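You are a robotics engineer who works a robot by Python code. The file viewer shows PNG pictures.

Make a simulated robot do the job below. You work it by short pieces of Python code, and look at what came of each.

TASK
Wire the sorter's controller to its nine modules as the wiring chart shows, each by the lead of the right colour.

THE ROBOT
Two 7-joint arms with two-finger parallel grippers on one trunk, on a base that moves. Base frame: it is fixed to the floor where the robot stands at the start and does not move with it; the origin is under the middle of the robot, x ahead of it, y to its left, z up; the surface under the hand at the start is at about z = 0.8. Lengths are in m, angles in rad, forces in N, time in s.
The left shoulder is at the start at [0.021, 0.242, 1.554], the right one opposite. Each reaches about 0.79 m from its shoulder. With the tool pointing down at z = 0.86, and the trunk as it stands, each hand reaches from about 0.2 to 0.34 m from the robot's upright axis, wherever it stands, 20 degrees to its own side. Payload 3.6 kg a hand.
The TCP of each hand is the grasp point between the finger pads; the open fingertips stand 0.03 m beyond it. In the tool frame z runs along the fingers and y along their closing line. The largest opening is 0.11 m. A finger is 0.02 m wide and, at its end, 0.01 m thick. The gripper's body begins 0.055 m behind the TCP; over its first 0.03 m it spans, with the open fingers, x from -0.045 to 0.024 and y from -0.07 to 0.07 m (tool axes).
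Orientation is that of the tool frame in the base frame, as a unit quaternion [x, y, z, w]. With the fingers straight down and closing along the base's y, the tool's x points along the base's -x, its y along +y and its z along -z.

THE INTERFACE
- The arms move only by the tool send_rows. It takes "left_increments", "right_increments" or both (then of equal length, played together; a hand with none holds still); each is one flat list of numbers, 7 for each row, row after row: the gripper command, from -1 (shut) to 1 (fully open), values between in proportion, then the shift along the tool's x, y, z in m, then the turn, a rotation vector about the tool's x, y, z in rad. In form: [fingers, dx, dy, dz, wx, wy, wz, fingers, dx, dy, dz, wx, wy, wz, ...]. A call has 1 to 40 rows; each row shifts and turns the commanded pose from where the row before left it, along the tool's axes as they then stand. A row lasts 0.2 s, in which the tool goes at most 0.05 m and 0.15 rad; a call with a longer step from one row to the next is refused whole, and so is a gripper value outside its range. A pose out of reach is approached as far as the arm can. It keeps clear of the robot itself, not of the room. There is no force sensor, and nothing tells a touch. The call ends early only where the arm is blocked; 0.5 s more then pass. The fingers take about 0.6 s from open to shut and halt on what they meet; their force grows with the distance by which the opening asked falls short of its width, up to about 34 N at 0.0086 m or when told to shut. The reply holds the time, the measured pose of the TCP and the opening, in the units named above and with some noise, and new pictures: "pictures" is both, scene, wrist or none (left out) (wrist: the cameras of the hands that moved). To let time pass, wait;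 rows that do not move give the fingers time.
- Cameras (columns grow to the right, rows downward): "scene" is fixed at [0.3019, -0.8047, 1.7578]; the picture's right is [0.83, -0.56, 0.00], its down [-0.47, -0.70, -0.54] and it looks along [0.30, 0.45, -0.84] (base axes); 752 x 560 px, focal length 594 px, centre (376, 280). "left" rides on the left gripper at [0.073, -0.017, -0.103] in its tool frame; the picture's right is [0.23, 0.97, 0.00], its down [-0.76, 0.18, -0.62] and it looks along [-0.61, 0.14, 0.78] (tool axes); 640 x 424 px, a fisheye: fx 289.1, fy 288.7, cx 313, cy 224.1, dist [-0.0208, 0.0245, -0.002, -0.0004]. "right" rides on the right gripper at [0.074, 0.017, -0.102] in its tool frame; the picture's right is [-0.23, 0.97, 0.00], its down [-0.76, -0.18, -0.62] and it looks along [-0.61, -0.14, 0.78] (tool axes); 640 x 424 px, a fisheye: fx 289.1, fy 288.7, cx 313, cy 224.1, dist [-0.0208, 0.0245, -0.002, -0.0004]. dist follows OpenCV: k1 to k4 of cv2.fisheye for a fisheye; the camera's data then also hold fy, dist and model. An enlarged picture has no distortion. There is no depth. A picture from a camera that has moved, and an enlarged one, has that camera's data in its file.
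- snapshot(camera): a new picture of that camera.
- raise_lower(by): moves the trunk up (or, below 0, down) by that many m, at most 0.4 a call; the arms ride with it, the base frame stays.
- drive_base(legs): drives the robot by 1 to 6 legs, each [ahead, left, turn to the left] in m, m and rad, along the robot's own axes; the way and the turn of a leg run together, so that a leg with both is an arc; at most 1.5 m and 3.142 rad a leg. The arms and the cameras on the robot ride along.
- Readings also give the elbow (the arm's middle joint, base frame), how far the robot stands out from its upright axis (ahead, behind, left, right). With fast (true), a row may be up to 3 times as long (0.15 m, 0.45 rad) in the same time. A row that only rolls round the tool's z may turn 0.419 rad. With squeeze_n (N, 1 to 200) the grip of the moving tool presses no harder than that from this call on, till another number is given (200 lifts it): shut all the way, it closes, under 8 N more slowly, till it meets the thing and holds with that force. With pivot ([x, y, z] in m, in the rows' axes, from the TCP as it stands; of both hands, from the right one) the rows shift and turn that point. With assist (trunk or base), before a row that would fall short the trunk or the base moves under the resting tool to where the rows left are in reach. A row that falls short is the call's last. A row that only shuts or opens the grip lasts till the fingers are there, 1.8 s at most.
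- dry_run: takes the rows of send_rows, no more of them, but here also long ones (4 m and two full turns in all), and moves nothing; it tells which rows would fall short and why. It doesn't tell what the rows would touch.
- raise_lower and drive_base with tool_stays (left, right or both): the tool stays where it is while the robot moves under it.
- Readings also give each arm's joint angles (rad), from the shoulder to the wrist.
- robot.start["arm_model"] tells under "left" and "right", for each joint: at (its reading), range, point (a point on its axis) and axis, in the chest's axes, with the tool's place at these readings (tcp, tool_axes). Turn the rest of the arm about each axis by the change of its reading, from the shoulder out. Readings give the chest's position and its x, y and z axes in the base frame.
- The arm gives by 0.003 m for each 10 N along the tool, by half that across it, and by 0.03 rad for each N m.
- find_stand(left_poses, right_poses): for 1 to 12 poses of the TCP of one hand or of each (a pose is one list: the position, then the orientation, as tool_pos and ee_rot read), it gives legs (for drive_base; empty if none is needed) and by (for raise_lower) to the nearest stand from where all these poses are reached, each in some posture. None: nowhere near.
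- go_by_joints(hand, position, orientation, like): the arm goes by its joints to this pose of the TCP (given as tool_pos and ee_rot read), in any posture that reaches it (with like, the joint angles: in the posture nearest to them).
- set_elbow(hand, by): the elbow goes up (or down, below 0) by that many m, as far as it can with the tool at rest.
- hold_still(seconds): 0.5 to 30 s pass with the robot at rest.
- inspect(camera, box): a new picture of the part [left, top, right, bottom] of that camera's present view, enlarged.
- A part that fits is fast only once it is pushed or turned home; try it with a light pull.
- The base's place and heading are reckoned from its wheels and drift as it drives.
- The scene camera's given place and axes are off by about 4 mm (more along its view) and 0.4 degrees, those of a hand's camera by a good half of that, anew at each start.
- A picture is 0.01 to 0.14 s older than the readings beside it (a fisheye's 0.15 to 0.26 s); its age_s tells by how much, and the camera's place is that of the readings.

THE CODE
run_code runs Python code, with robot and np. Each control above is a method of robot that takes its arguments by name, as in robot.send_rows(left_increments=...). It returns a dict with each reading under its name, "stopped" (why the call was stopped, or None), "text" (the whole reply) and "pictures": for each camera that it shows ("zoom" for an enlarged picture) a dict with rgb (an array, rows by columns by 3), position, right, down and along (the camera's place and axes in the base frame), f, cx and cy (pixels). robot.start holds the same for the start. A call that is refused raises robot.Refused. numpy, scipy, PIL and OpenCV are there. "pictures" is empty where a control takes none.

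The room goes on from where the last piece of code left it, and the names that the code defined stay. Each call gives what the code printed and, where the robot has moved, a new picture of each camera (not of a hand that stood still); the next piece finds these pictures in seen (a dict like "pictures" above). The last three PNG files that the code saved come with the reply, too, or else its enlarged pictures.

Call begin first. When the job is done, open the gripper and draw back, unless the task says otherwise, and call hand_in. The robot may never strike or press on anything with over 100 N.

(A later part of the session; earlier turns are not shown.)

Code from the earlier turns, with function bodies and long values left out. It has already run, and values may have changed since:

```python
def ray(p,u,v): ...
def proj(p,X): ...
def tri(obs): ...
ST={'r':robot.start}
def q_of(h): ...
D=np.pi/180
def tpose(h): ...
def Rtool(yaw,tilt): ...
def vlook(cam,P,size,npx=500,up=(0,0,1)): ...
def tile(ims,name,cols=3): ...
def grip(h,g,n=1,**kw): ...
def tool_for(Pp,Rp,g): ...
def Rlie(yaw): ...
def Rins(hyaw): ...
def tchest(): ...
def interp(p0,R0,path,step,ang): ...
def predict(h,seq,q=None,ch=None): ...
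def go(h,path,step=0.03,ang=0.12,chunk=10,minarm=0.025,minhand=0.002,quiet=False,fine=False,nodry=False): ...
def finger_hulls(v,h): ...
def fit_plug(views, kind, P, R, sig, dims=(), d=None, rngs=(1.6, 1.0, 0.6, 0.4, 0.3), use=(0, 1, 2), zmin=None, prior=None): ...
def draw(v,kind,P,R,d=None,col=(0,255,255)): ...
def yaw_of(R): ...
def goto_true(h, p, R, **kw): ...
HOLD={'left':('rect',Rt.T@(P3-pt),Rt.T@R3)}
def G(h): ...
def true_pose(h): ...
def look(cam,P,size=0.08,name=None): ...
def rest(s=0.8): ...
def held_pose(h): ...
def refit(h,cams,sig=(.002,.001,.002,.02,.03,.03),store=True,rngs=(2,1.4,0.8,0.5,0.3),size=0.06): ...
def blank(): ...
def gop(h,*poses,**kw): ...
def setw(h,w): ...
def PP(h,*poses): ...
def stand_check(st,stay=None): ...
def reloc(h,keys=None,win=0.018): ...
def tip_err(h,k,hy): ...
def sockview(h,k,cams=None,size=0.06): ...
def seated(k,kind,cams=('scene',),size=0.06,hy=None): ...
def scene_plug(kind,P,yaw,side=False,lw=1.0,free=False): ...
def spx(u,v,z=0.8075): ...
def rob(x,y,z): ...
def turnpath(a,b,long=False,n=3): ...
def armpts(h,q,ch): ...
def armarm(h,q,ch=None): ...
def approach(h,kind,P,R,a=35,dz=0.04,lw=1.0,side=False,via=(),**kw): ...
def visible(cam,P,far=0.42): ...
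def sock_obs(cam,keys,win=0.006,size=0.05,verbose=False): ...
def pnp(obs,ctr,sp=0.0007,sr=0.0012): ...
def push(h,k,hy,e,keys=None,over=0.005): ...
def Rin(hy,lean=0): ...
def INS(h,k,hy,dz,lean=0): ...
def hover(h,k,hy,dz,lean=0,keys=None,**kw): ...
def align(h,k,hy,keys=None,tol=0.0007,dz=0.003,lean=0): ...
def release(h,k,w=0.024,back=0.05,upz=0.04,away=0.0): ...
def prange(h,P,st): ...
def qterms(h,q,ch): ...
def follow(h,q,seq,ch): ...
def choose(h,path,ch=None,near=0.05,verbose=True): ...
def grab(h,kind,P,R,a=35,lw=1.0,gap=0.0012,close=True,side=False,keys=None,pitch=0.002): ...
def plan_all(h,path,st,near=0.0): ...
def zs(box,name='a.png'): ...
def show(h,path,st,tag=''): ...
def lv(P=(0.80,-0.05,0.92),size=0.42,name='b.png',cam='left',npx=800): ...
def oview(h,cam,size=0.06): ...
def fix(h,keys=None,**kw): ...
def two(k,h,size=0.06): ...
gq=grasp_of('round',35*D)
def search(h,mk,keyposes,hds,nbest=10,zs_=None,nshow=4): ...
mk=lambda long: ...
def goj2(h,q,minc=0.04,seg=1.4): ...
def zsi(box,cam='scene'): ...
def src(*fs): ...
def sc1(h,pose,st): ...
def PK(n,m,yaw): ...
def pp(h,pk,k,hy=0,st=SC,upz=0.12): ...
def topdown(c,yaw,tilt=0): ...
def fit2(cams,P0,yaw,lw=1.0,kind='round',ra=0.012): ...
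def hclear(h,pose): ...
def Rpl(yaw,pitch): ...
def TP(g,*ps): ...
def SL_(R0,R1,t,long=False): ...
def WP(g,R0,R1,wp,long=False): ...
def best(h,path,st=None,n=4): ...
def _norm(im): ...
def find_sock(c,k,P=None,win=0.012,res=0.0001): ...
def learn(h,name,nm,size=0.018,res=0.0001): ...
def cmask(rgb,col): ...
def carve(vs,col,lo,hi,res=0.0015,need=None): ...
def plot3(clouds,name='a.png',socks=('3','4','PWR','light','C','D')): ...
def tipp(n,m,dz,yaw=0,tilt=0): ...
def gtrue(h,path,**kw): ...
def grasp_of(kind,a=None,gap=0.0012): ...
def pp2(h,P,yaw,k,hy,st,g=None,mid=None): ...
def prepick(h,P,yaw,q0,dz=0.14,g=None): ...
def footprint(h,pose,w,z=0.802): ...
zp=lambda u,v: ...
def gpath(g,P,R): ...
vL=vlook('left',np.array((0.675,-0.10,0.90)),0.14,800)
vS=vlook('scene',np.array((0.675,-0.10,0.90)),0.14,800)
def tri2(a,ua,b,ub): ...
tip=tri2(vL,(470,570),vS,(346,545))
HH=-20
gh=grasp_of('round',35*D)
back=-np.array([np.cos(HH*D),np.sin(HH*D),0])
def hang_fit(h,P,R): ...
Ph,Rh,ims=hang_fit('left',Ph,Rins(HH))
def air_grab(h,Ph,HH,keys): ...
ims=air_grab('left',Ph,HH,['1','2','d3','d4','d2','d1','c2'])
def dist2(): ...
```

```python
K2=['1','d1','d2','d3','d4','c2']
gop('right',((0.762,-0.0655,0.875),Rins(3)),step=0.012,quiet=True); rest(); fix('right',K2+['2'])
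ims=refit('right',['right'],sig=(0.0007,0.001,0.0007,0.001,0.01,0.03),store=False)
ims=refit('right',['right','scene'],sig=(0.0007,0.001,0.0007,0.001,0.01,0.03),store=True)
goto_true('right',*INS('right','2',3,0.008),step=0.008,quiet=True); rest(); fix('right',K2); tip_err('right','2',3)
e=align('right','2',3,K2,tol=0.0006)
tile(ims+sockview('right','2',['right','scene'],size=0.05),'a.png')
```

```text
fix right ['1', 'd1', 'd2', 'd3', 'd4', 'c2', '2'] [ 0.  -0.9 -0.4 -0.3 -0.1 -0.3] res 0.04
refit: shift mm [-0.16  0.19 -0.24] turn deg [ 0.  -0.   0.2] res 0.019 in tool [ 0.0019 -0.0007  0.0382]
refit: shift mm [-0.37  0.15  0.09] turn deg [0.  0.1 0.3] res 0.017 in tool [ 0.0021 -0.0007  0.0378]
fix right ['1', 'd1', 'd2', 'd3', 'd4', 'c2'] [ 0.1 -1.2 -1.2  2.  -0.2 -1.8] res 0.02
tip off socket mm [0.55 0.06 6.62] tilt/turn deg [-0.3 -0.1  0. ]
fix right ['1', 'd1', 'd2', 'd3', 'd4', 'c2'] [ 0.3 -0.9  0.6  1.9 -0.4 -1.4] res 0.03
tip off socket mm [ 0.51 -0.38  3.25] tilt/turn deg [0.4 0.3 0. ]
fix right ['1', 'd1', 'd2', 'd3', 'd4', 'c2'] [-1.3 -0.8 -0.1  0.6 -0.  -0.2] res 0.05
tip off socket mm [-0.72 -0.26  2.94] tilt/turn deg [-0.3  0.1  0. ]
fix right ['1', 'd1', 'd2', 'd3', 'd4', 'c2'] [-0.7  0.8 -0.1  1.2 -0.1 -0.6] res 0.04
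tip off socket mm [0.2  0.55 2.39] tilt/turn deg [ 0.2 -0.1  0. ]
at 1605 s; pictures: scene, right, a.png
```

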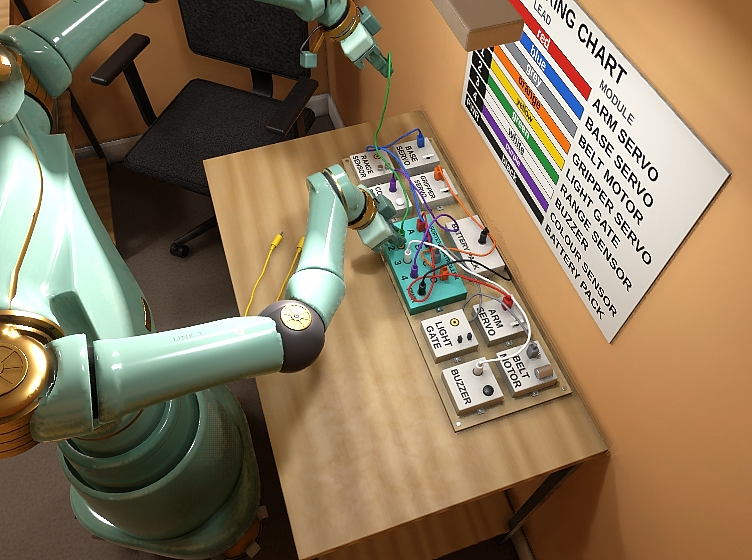

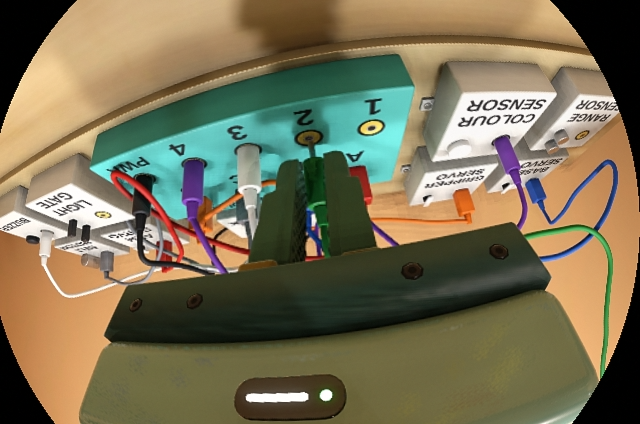

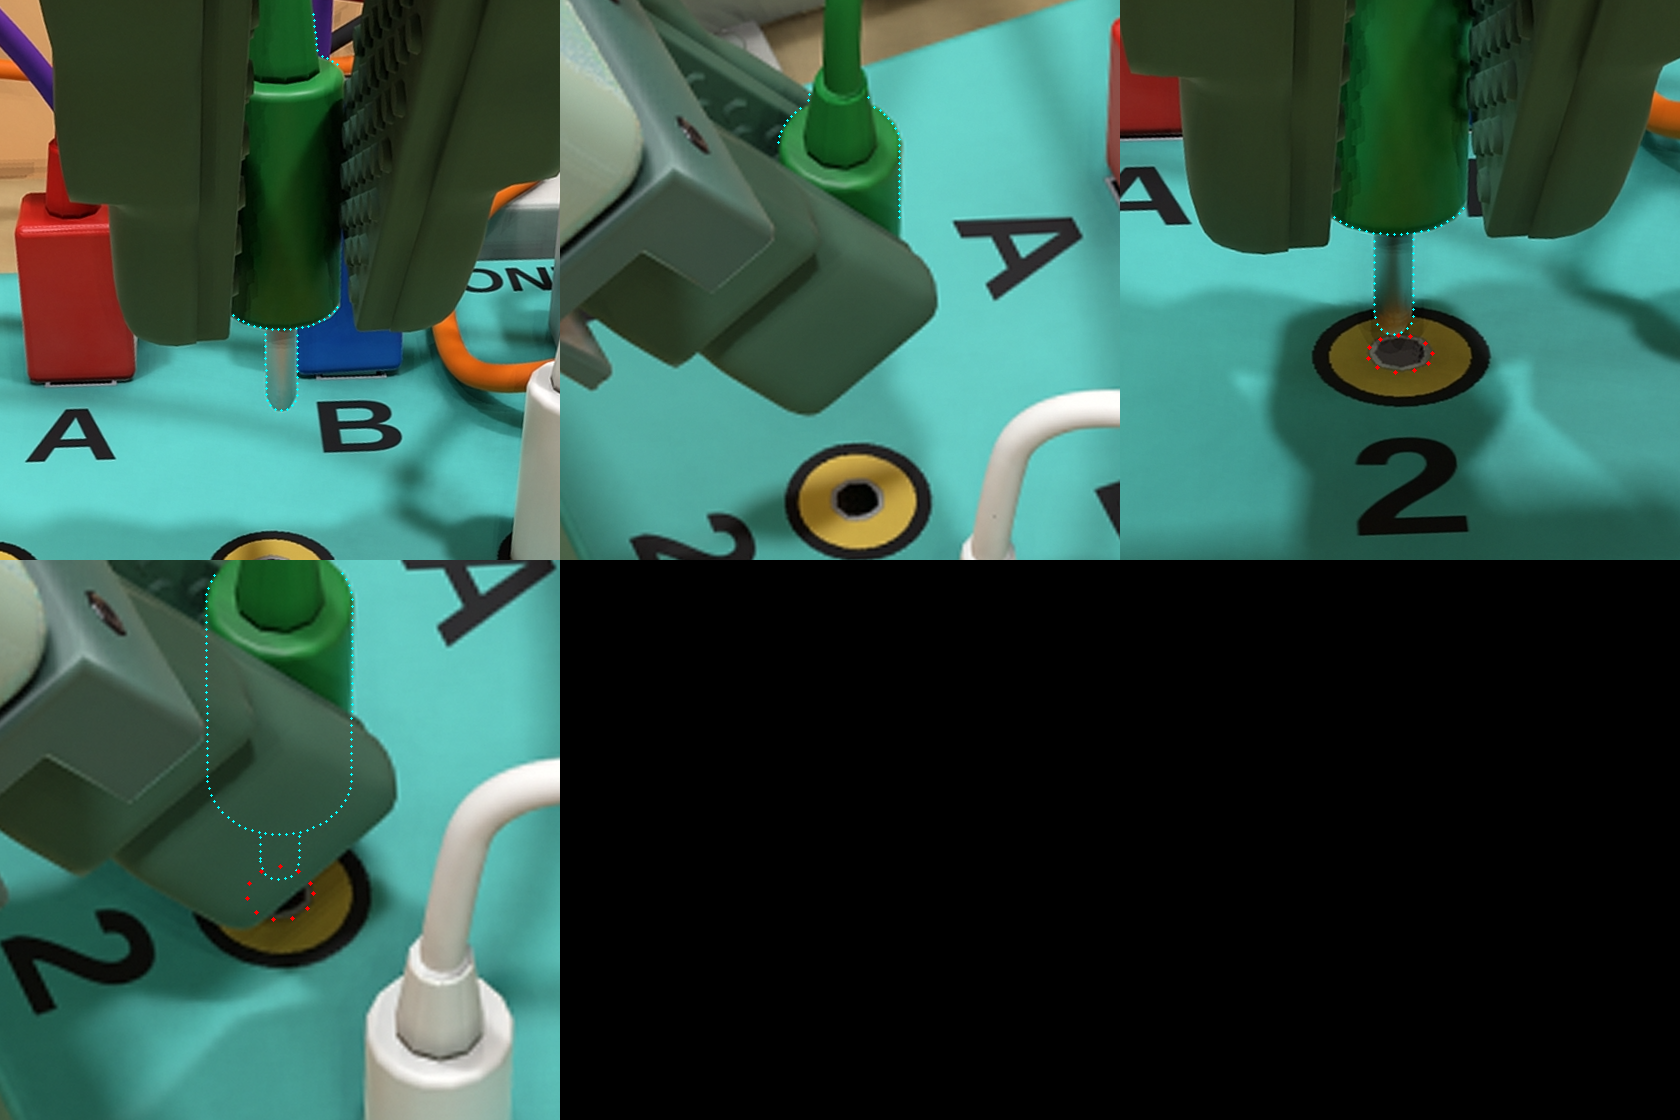

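```python
e=push('right','2',3,e,K2)
rest(); fix('right',K2); e=tip_err('right','2',3)
tile(sockview('right','2',['right'],size=0.05),'a.png')
if e[2]<-0.0130:
    release('right','2',w=0.018,back=0.06,upz=0.04)
    go('right',[(np.array([0.68,-0.22,1.02]),Rtool(30,35))]); rest()
    zs([320,60,560,330],'b.png')
```

```text
fix right ['1', 'd1', 'd2', 'd3', 'd4', 'c2'] [-1.1 -0.5 -0.4  1.6 -0.  -1.7] res 0.02
  asked -4.5 tip off socket mm [ 0.22 -0.06 -3.99] tilt/turn deg [ 0.1 -0.2  0. ]
fix right ['1', 'd1', 'd2', 'd3', 'd4', 'c2'] [-0.9 -1.2  0.   1.4 -0.1 -2.1] res 0.04
  asked -13.7 tip off socket mm [ 0.23 -0.06 -9.37] tilt/turn deg [-0.2 -0.6  0. ]
fix right ['1', 'd1', 'd2', 'd3', 'd4', 'c2'] [-1.  -0.7  0.5  0.6  0.  -0.4] res 0.03
  asked -18.7 tip off socket mm [  0.24  -0.05 -13.87] tilt/turn deg [-0.1 -0.6  0. ]
fix right ['1', 'd1', 'd2', 'd3', 'd4', 'c2'] [-0.8 -1.2 -0.2 -0.8  0.4 -0.9] res 0.05
  asked -11.7 tip off socket mm [  0.18  -0.07 -13.89] tilt/turn deg [-0.   0.1  0. ]
  after light pull: moved -0.02 mm
fix right ['1', 'd1', 'd2', 'd3', 'd4', 'c2'] [-1.6 -1.4 -0.5  1.3 -0.1 -0.2] res 0.04
tip off socket mm [  0.19  -0.06 -13.84] tilt/turn deg [-0.1 -0.2  0. ]
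width 0.0183 [ 0.7096 -0.0672  0.9589]
right err mm [0.4 1.  0.1] deg [ 0.09 -0.17  0.07] q [ 1.48  0.7  -1.36  1.98  1.44 -1.47  1.2 ] {'hand': 0.225, 'arm': 0.266, 'wall': 0.323, 'body': 0.232, 'lim': 0.537, 'elbow': 1.976}
at 1619 s; pictures: scene, right, a.png, b.png
```

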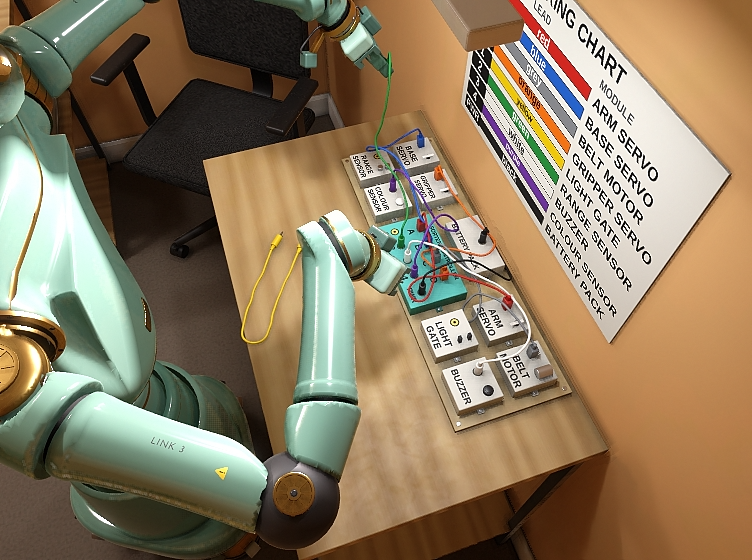

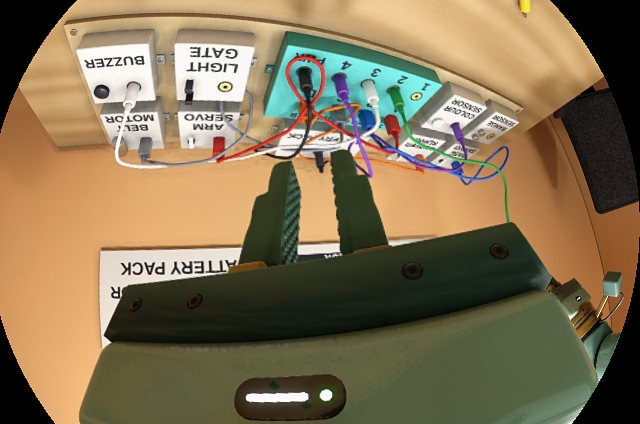

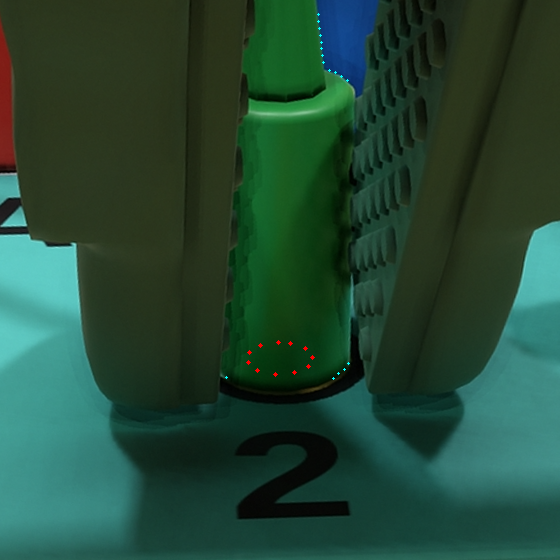

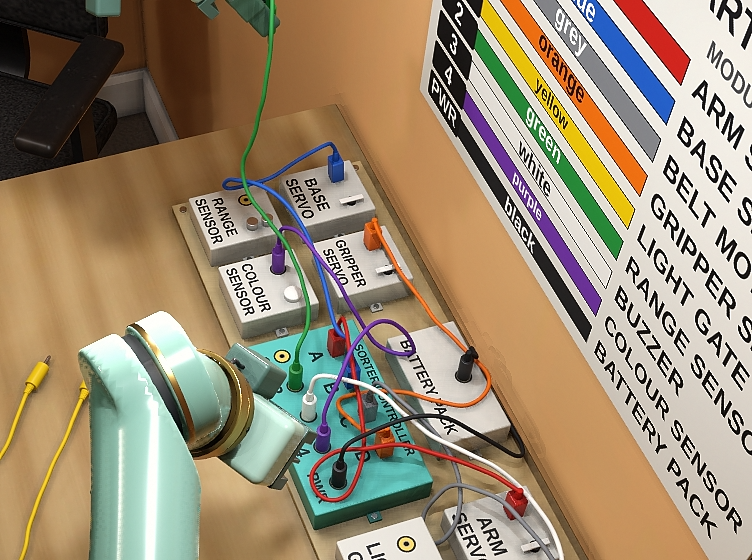

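```python
path=PP('left',((0.84,0.14,1.03),Rins(0)),((0.885,0.10,1.0),Rins(0)),((0.885,0.12,0.96),Rins(0)),((0.80,0.18,0.955),Rins(0)),((0.775,0.178,0.93),Rins(0)))
print(follow('left',q_of('left'),interp(*tpose('left'),path,.04,.15),tchest()),predict('left',interp(*tpose('left'),path,.04,.15)))
go('left',path,step=0.015); rest(1); fix('left',['rng','r1','r2','r3','c3','c4'])
C0=np.array([0.81,0.17,0.87]); vs=[look('left',C0,0.2),look('scene',C0,0.2)]
Xb=carve(vs,'blue',(0.75,0.10,0.838),(0.90,0.26,0.94)); Xg=carve(vs,'green',(0.72,0.08,0.838),(0.90,0.26,0.96)); print(len(Xb),len(Xg))
plot3([(Xb,'blue')],name='b.png',socks=('rng',))
lv((0.80,0.165,0.865),0.15,'a.png','left'); zs([320,90,500,270],'c.png')
```

```text
((0.77, 'arm', 0.3), array([ 1.6366,  0.919 , -1.7156,  1.6918,  1.3079, -1.1428,  1.2934])) (True, array([ 1.6366,  0.919 , -1.7156,  1.6918,  1.3079, -1.1428,  1.2934]), {'hand': 0.046, 'arm': 0.046, 'wall': 0.152, 'body': 0.208, 'lim': 0.821, 'elbow': 1.087})
left err mm [ 1.6  1.  -0.2] deg [ 0.02  0.04 -0.12] q [ 1.62  0.92 -1.68  1.69  1.31 -1.16  1.27] {'hand': 0.156, 'arm': 0.171, 'wall': 0.261, 'body': 0.253, 'lim': 0.825, 'elbow': 1.688}
fix left ['rng', 'r1', 'r3'] [ 0.8 -1.4  0.4 -0.3 -0.2 -0.4] res 0.03
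7573 1139
at 1626 s; pictures: scene, left, b.png, a.png, c.png
```

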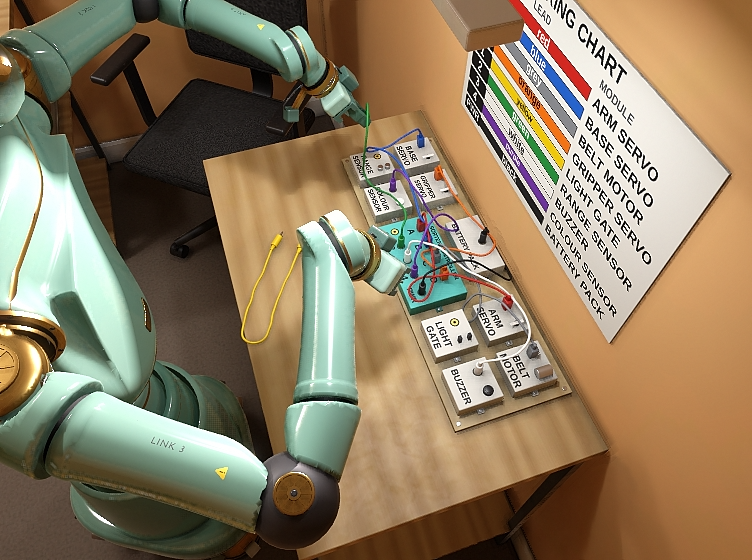

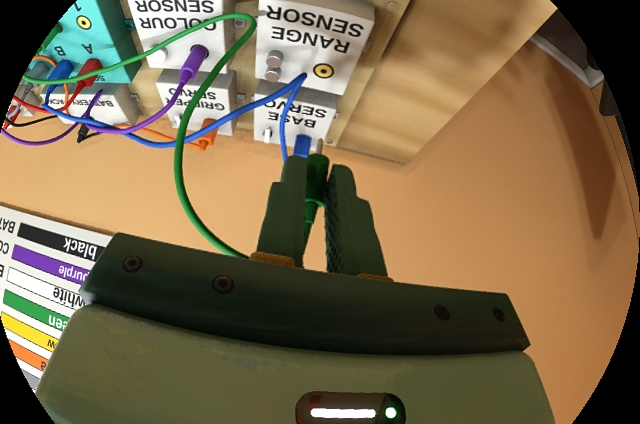

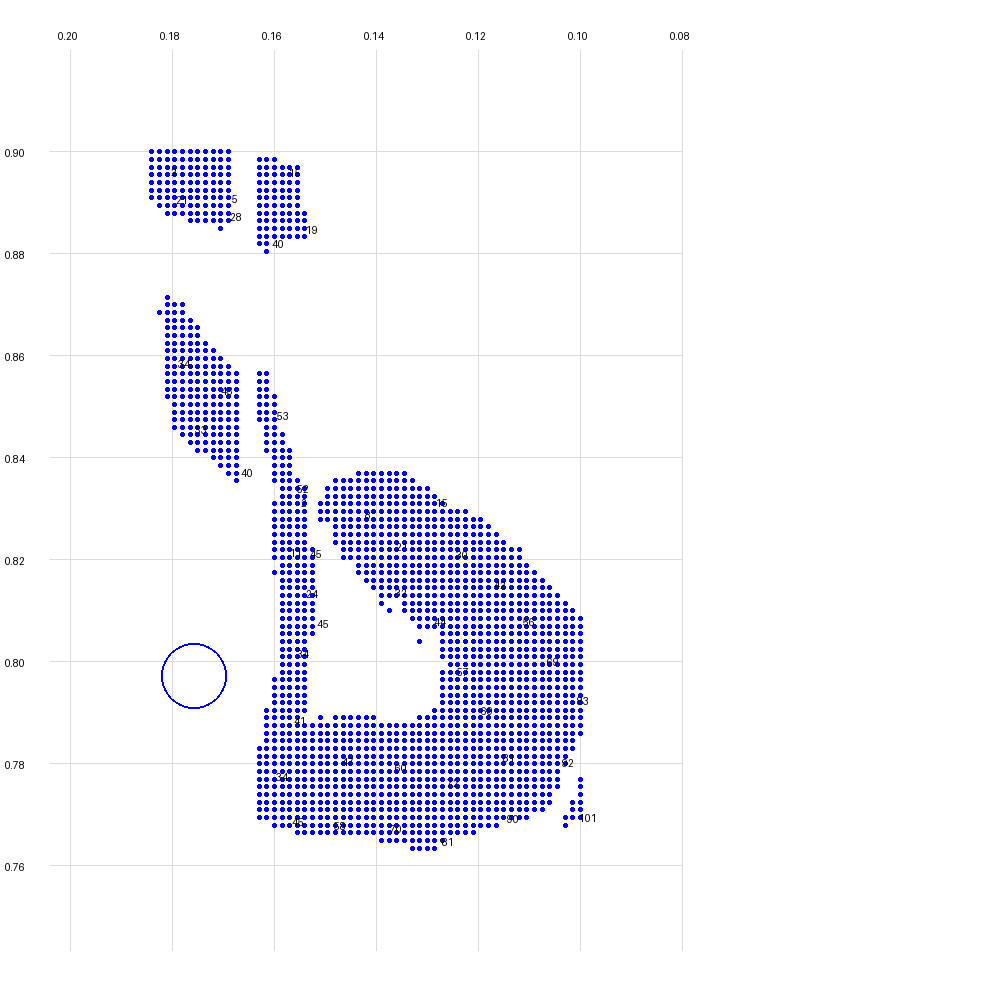

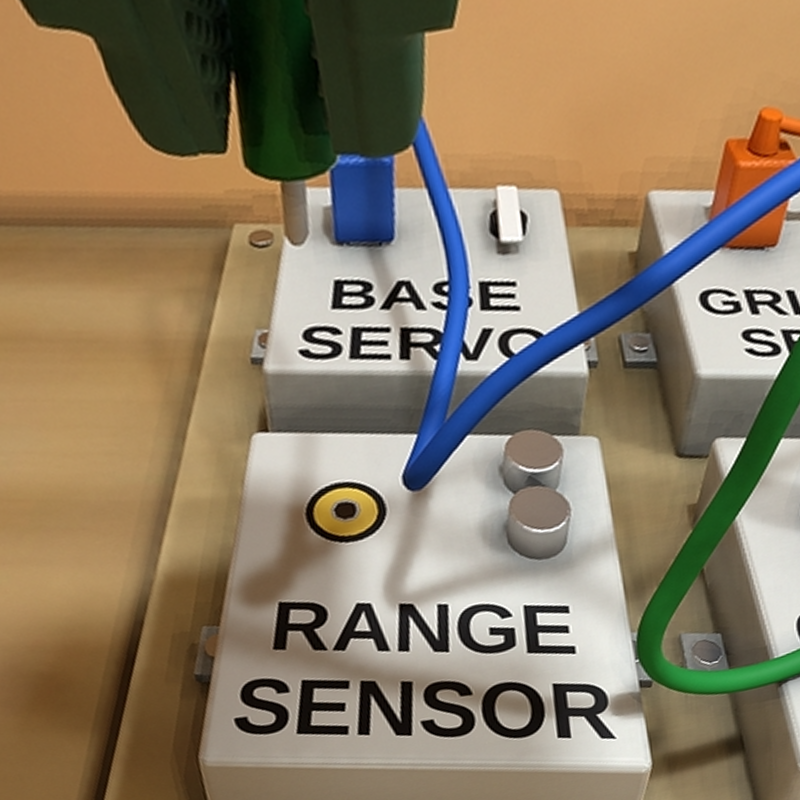

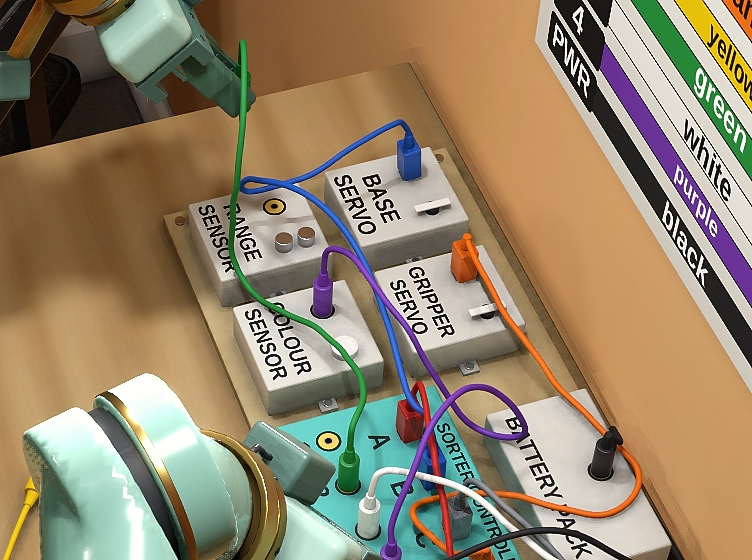

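```python
KR=['r1','r2','r3','r4','c1','c3']
gtrue('left',PP('left',((0.785,0.192,0.91),Rins(0)),((0.797,0.19,0.872),Rins(0))),step=0.01,quiet=True); rest(); fix('left',KR+['rng'])
ims=refit('left',['left'],sig=(0.0005,0.001,0.0005,0.001,0.01,0.03),store=True)
goto_true('left',*INS('left','rng',0,0.009),step=0.005,quiet=True); rest(); fix('left',KR+['rng']); tip_err('left','rng',0)
e=align('left','rng',0,KR,tol=0.0006)
tile(ims+sockview('left','rng',['left','scene'],size=0.06),'a.png')
```

```text
fix left ['r1', 'r2', 'r3', 'r4', 'c3', 'rng'] [-0.2 -1.2 -0.9  0.4 -0.1  0.3] res 0.06
refit: shift mm [-0.01 -0.1  -0.11] turn deg [-0.  -0.  -0.1] res 0.019 in tool [ 0.0041 -0.0002  0.0407]
fix left ['r1', 'r2', 'r3', 'r4', 'c3'] [ 0.2 -2.2 -1.   1.  -0.3 -0.6] res 0.03
tip off socket mm [ 0.96 -1.53  8.42] tilt/turn deg [-0.4  0.   0. ]
fix left ['r1', 'r2', 'r3', 'r4', 'c3'] [ 0.3 -1.3 -0.9  0.6 -0.2 -0.5] res 0.03
tip off socket mm [0.34 0.21 3.01] tilt/turn deg [ 0.2 -0.1  0. ]
at 1632 s; pictures: scene, left, a.png
```

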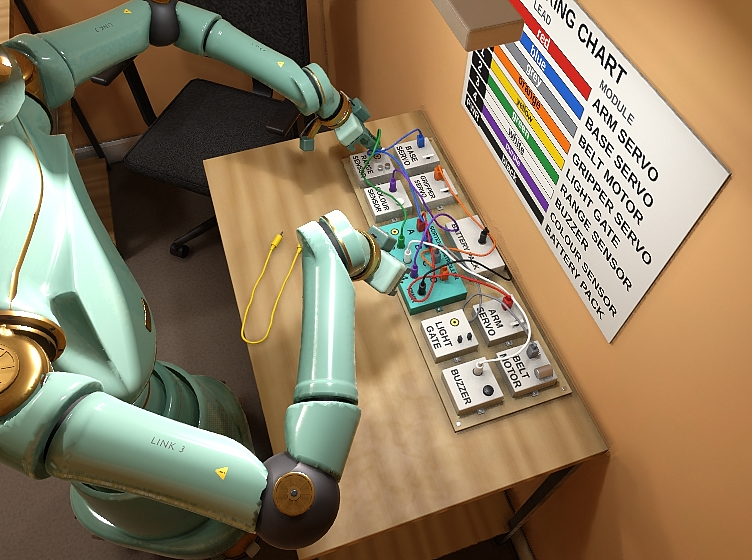

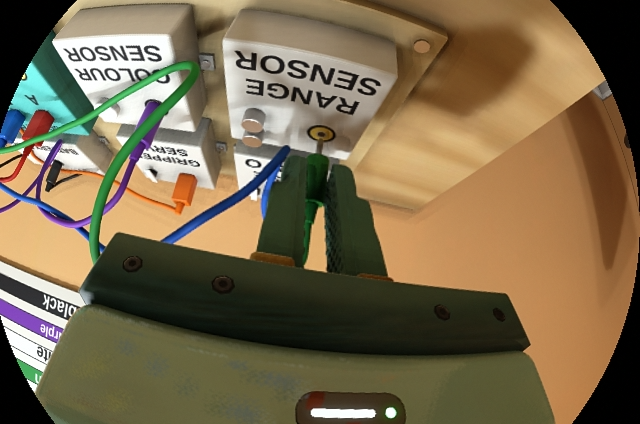

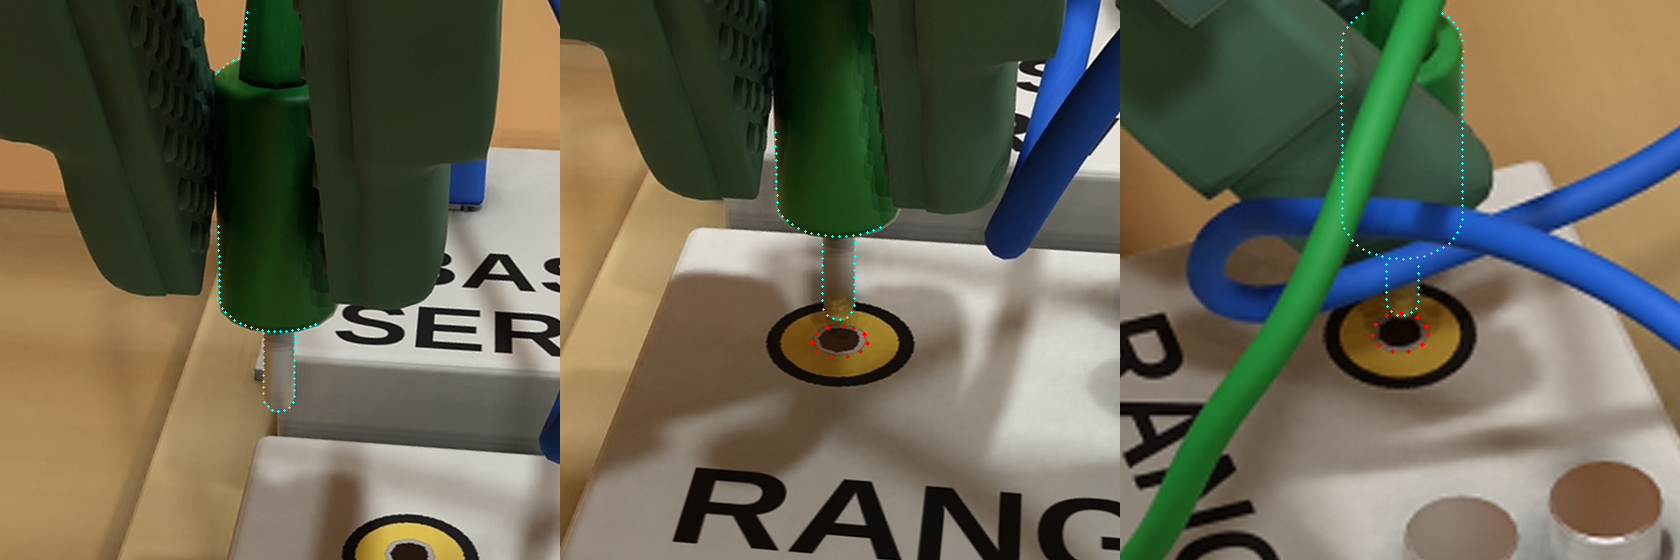

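```python
e=push('left','rng',0,e,KR)
rest(); fix('left',KR); e=tip_err('left','rng',0)
tile(sockview('left','rng',['left','scene'],size=0.05),'a.png')
if e[2]<-0.0130:
    release('left','rng',w=0.019,back=0.06,upz=0.05)
    go('left',[(np.array([0.70,0.08,1.0]),Rtool(-15,35))]); rest(); fix('left',['1','d1','d2','d3','c2','r1'])
    lv((0.78,0.0,0.86),0.2,'c.png','left')
    zs([320,110,520,310],'b.png')
```

```text
fix left ['r1', 'r2', 'r3', 'r4', 'c3'] [-0.2 -1.4  0.3  1.4  0.  -0.9] res 0.06
  asked -4.5 tip off socket mm [ 0.25  0.11 -3.54] tilt/turn deg [ 0.1 -0.   0. ]
fix left ['r1', 'r2', 'r3', 'r4', 'c3'] [-0.  -1.1  0.   0.8 -0.2 -0.2] res 0.04
  asked -13.7 tip off socket mm [ 0.23  0.09 -8.73] tilt/turn deg [ 0.2 -0.3  0. ]
fix left ['r1', 'r2', 'r3', 'r4', 'c3'] [ 0.7 -1.3 -0.6  0.6 -0.2 -0.1] res 0.04
  asked -18.7 tip off socket mm [  0.18   0.1  -13.9 ] tilt/turn deg [ 0.1 -0.4  0. ]
fix left ['r1', 'r2', 'r3', 'r4', 'c3'] [ 0.8 -0.9 -0.4  0.4 -0.2  0.4] res 0.06
  asked -11.7 tip off socket mm [  0.11   0.09 -13.89] tilt/turn deg [0.1 0.3 0. ]
  after light pull: moved 0.01 mm
fix left ['r1', 'r2', 'r3', 'r4', 'c3'] [-0.8 -0.8 -0.6  0.9 -0.2 -0.4] res 0.04
tip off socket mm [  0.19   0.08 -13.92] tilt/turn deg [0.1 0.2 0. ]
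width 0.0188 [0.7415 0.1764 0.9712]
left err mm [ 0.6 -0.   0.3] deg [0.23 0.01 0.16] q [ 1.69  0.88 -1.68  1.96  1.36 -1.27  1.33] {'hand': 0.198, 'arm': 0.198, 'wall': 0.314, 'body': 0.249, 'lim': 0.551, 'elbow': 1.962}
fix left ['1', 'd1', 'd2', 'd3', 'c2', 'r1'] [-0.3 -0.7 -0.7  1.3  0.  -1.4] res 0.07
at 1645 s; pictures: scene, left, a.png, c.png, b.png
```

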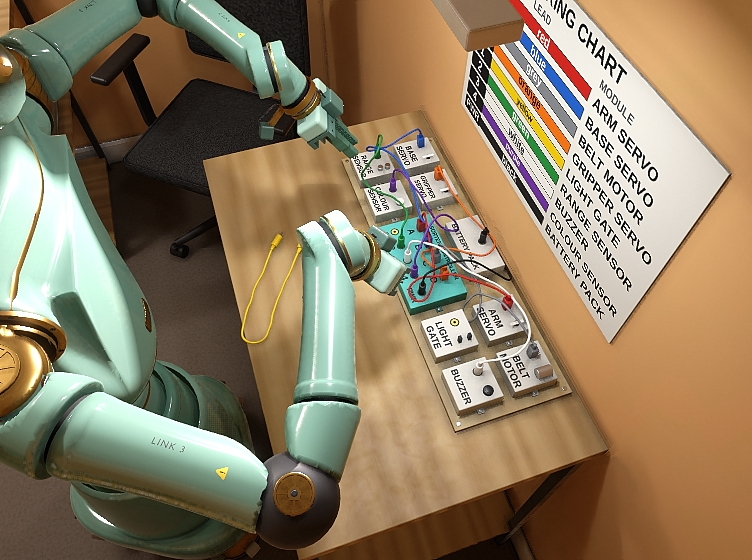

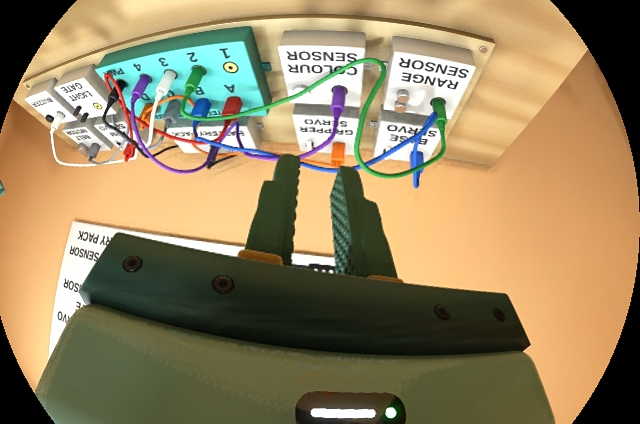

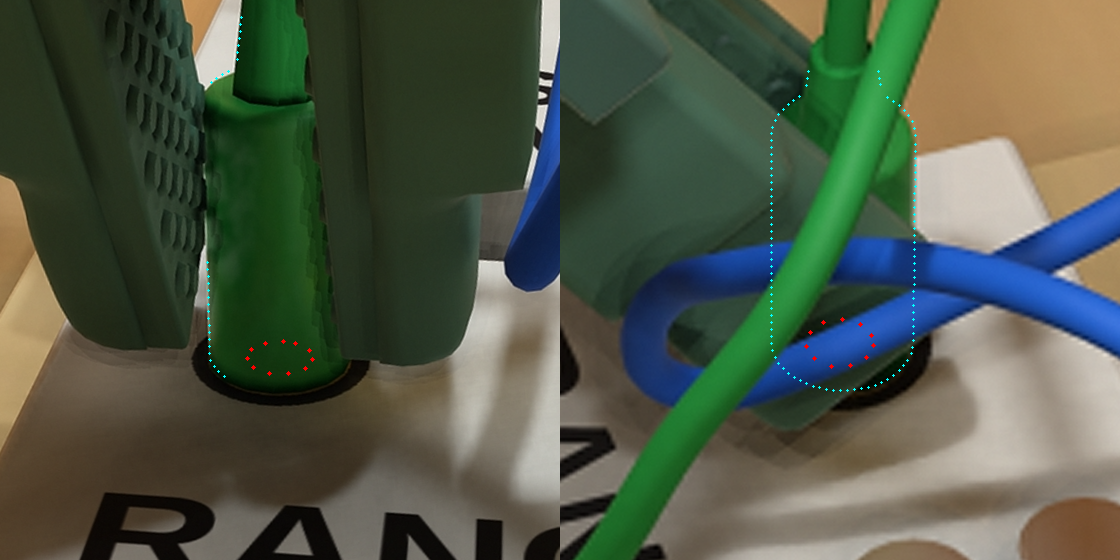

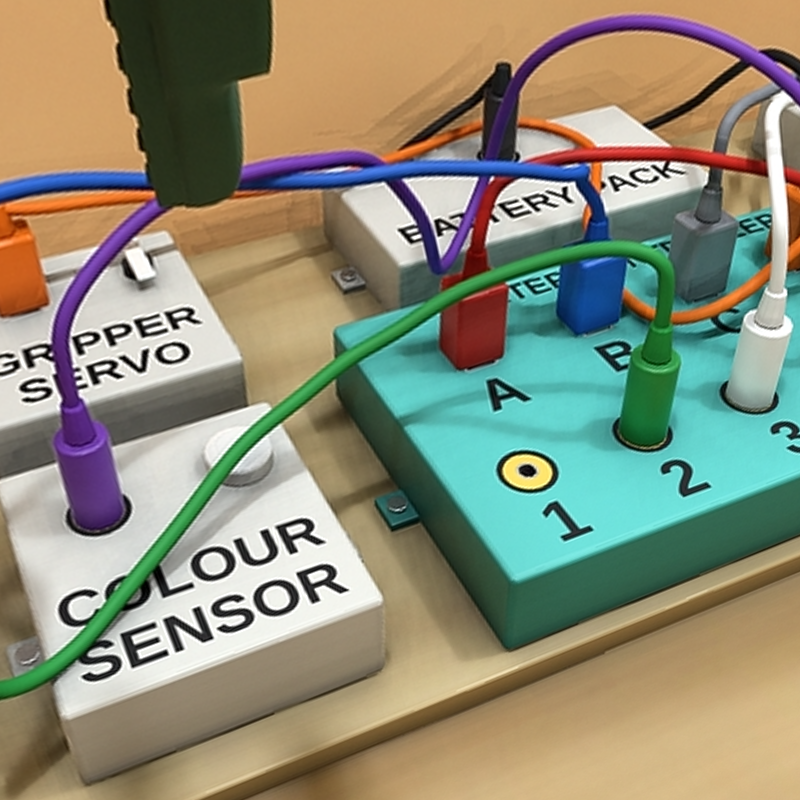

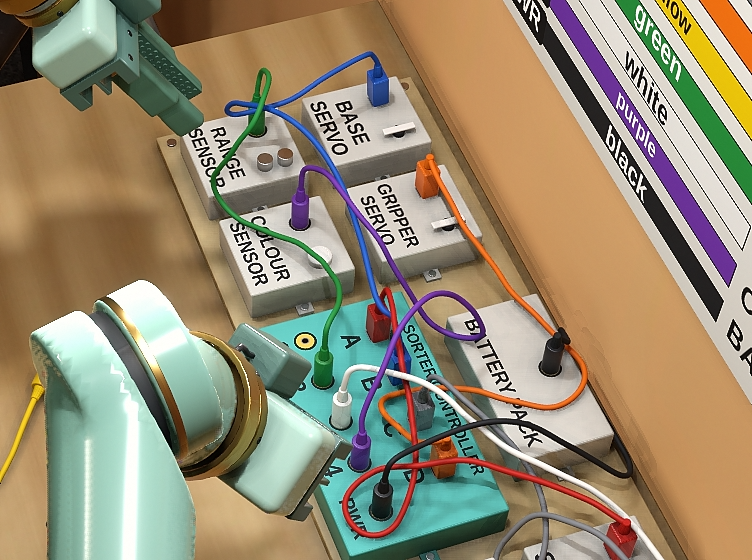

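```python
go('left',[(np.array([0.64,0.27,1.02]),Rtool(-60,40))],quiet=True)
go('right',[(np.array([0.745,-0.20,0.945]),Rtool(0,35))],quiet=True); rest(); fix('right',['light','d1','d2','d3','d4','1'])
for k,p in dict(ga=(0.7504,-0.259),ht=(0.7696,-0.286),li=(0.7696,-0.255),te=(0.7504,-0.283),bu=(0.7604,-0.349)).items(): learn('right',k,p)
fix('right',['light','d1','d2','d3','d4','ga','ht','li','te','bu'])
Py,Ry_=np.array([0.591,0.0375,0.8064]),Rlie(56)
def ypath(g,P,R): 
    return TP(g,(P[0],P[1],0.8064,yaw_of(R),0),(P[0]+0.01,P[1]-0.02,0.87,yaw_of(R),0),(0.68,-0.15,0.90,15,0),(0.69,-0.24,0.92,-25,0))+WP(g,Rlie(-25),Rins(0),[(0.69,-0.22,1.02,0.35),(0.67,-0.20,1.11,0.7),(0.63,-0.16,1.23,1)])+TP(g,(0.63,-0.13,1.265,195,90))
o=best('right',ypath(gq,Py,Ry_),n=4)
def ypath2(g,P,R,long): return WP(g,R,Rins(15),[(P[0],P[1],0.8064,0),(P[0]+0.01,P[1]-0.02,0.89,0),(0.64,-0.06,1.0,0.33),(0.65,-0.12,1.10,0.66),(0.63,-0.14,1.2,1),(0.63,-0.13,1.265,1)],long)
o=best('right',ypath2(gq,Py,Ry_,True),n=3)
blank()
```

```text
fix right ['light', 'd2', 'd3', 'd4', '1'] [-1.1 -0.8  0.7 -1.1 -0.4 -0.2] res 0.05
fix right ['light', 'd2', 'd3', 'd4', 'ga', 'ht', 'li', 'te', 'bu'] [-1.1 -0.8  0.7 -1.  -0.3  0. ] res 0.04
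   (1.07, 'lim', 0.0) [ 1.46  0.07 -2.19  1.66  0.11 -0.77 -1.17] [ 2.21  0.33 -1.3   1.72  2.24 -2.06  1.86]
   (0.8, 'lim', 0.0) [ 1.54  0.01 -2.29  1.66  0.07 -0.78 -1.01] [ 2.32  0.35 -1.44  1.72  2.24 -1.89  1.76]
   (0.54, 'lim', 0.0) [ 1.6  -0.06 -2.38  1.66  0.04 -0.8  -0.84] [ 2.45  0.36 -1.6   1.72  2.26 -1.72  1.67]
   (0.15, 'lim', 0.48) [ 1.38  0.12 -2.09  1.66  0.15 -0.76 -1.34] [ 2.11  0.3  -1.18  1.72  2.25 -2.23  1.95]
   (0.78, 'lim', 0.5) [ 1.54  0.01 -2.29  1.66  0.07 -0.78 -1.01] [ 2.05  0.27 -1.1   1.72  2.27 -2.35  2.01]
   (0.62, 'lim', 0.7) [ 1.46  0.07 -2.19  1.66  0.11 -0.77 -1.17] [ 1.99  0.24 -1.02  1.72  2.31 -2.48  2.1 ]
   (0.54, 'lim', 0.0) [ 1.6  -0.06 -2.38  1.66  0.04 -0.8  -0.84] [ 2.12  0.3  -1.19  1.72  2.25 -2.21  1.94]
at 1650 s; pictures: scene, right, left
```

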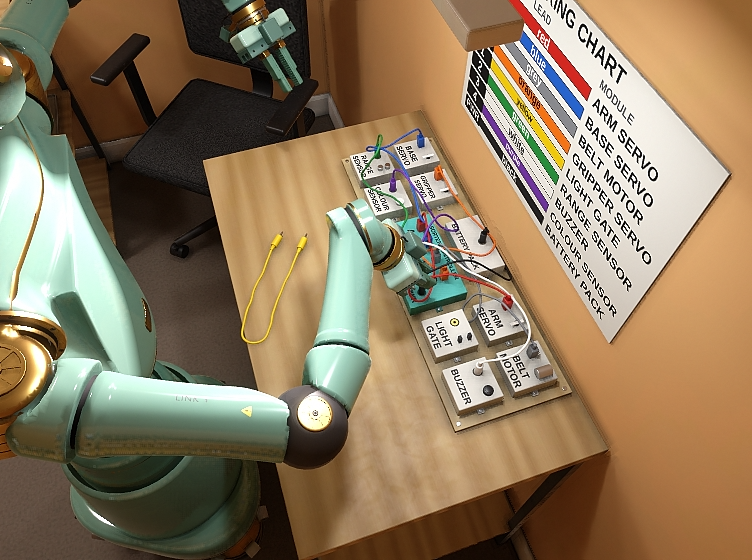

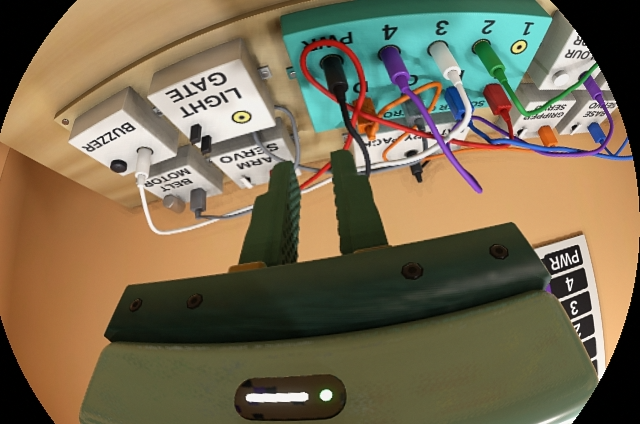

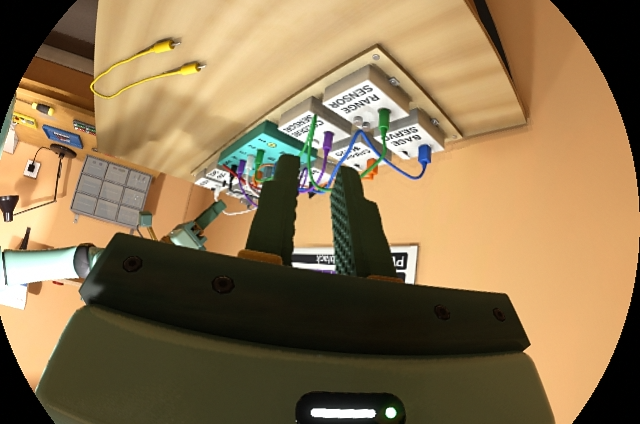

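```python
go('right',[(np.array([0.67,-0.15,1.02]),Rtool(0,35))],quiet=True)
setw('right',0.026)
prepick('right',Py,56,[1.46,0.07,-2.19,1.66,0.11,-0.77,-1.17],dz=0.14)
Py,Ry_,ims=approach('right','round',Py,Ry_,lw=0.6); tile(ims,'a.png')
```

```text
right by joints [ 1.84  0.1  -2.1   1.98  0.5  -0.87 -1.21] off 0.02 {'hand': 0.165, 'arm': 0.224, 'wall': 0.369, 'body': 0.113, 'lim': 0.466, 'elbow': 1.976}
right err mm [-1.6  1.4 -1.1] deg [-0.02  0.5   0.12] q [ 1.56  0.08 -2.16  1.78  0.24 -0.83 -1.19] {'hand': 0.063, 'arm': 0.126, 'wall': 0.374, 'body': 0.127, 'lim': 0.402, 'elbow': 1.782}
fix right ['1'] [-0.6 -2.  -1.1  0.   0.5 -0.7] res 0.01
plug [0.5956 0.0336 0.8063] yaw 54.4 pitch -0.4 roll 0.3 res 0.010
at 1658 s; pictures: scene, right, a.png
```

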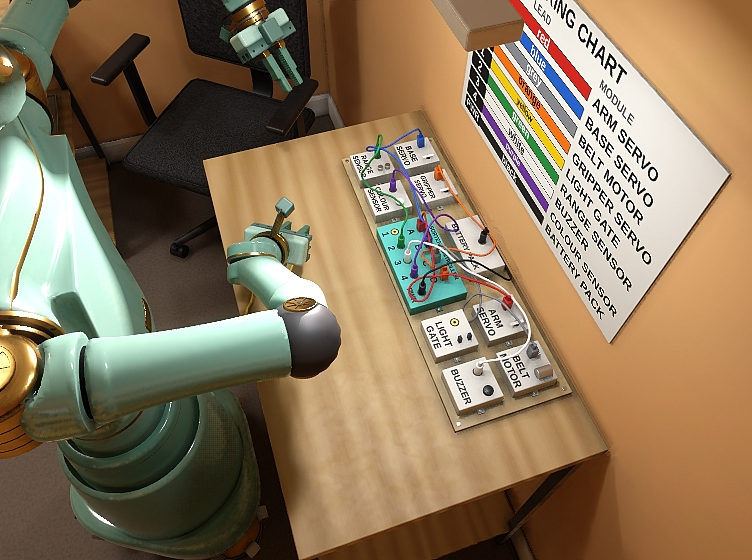

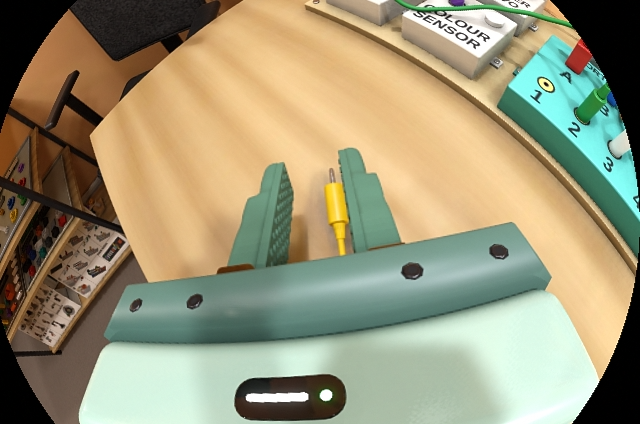

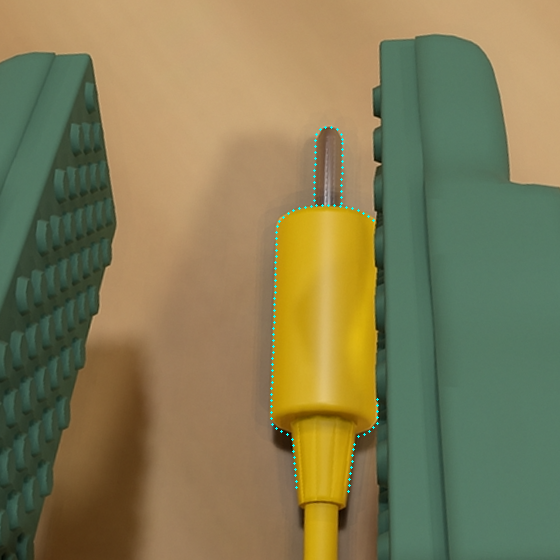

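```python
grab('right','round',Py,Ry_,lw=0.6,gap=0.0009,keys=['1','d1','d2','c2','c4'])
yp=ypath(G('right'),Py,Ry_)
print(follow('right',q_of('right'),interp(*tpose('right'),yp[1:],.04,.15),tchest()))
go('right',yp[1:4],step=0.02); rest(); zs([200,200,440,400],'a.png')
go('right',yp[4:],step=0.02); rest(4)
lv((0.665,-0.10,0.90),0.2,'b.png','scene')
```

```text
fix: no socket seen
plug [0.5952 0.0349 0.8066] yaw 54.4 pitch -0.0 roll 0.0 res 0.030
right err mm [-0.3  1.8 -0.1] deg [ 0.1  -0.13 -0.09] q [ 1.44  0.07 -2.17  1.67  0.14 -0.83 -1.18] {'hand': 0.023, 'arm': 0.086, 'wall': 0.383, 'body': 0.132, 'lim': 0.393, 'elbow': 1.674}
fix: no socket seen
off target mm [-0.5 -0.8 -0.3]
fix: no socket seen
plug [0.595  0.0348 0.8066] yaw 54.1 pitch -0.0 roll 0.0 res 0.017
width 0.0116 in tool [ 0.002  -0.0004  0.0374] nominal [0.0025 0.     0.0383] axis [0.5715 0.0031 0.8206] nominal [0.5736 0.     0.8192]
((1.0, 'lim', 0.47), array([ 2.214 ,  0.327 , -1.306 ,  1.7248,  2.2464, -2.0619,  1.8652]))
right err mm [1.5 0.4 0.6] deg [-0.1   0.43  0.18] q [ 1.48  0.36 -1.82  1.92  1.25 -2.29 -0.26] {'hand': 0.137, 'arm': 0.2, 'wall': 0.387, 'body': 0.156, 'lim': 0.574, 'elbow': 1.918}
right err mm [-1.5 -1.5 -2.6] deg [-0.08 -0.34 -0.32] q [ 2.24  0.34 -1.34  1.75  2.24 -2.02  1.86] {'hand': 0.083, 'arm': 0.083, 'wall': 0.405, 'body': 0.167, 'lim': 0.618, 'elbow': 1.747}
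at 1682 s; pictures: scene, right, a.png, b.png
```

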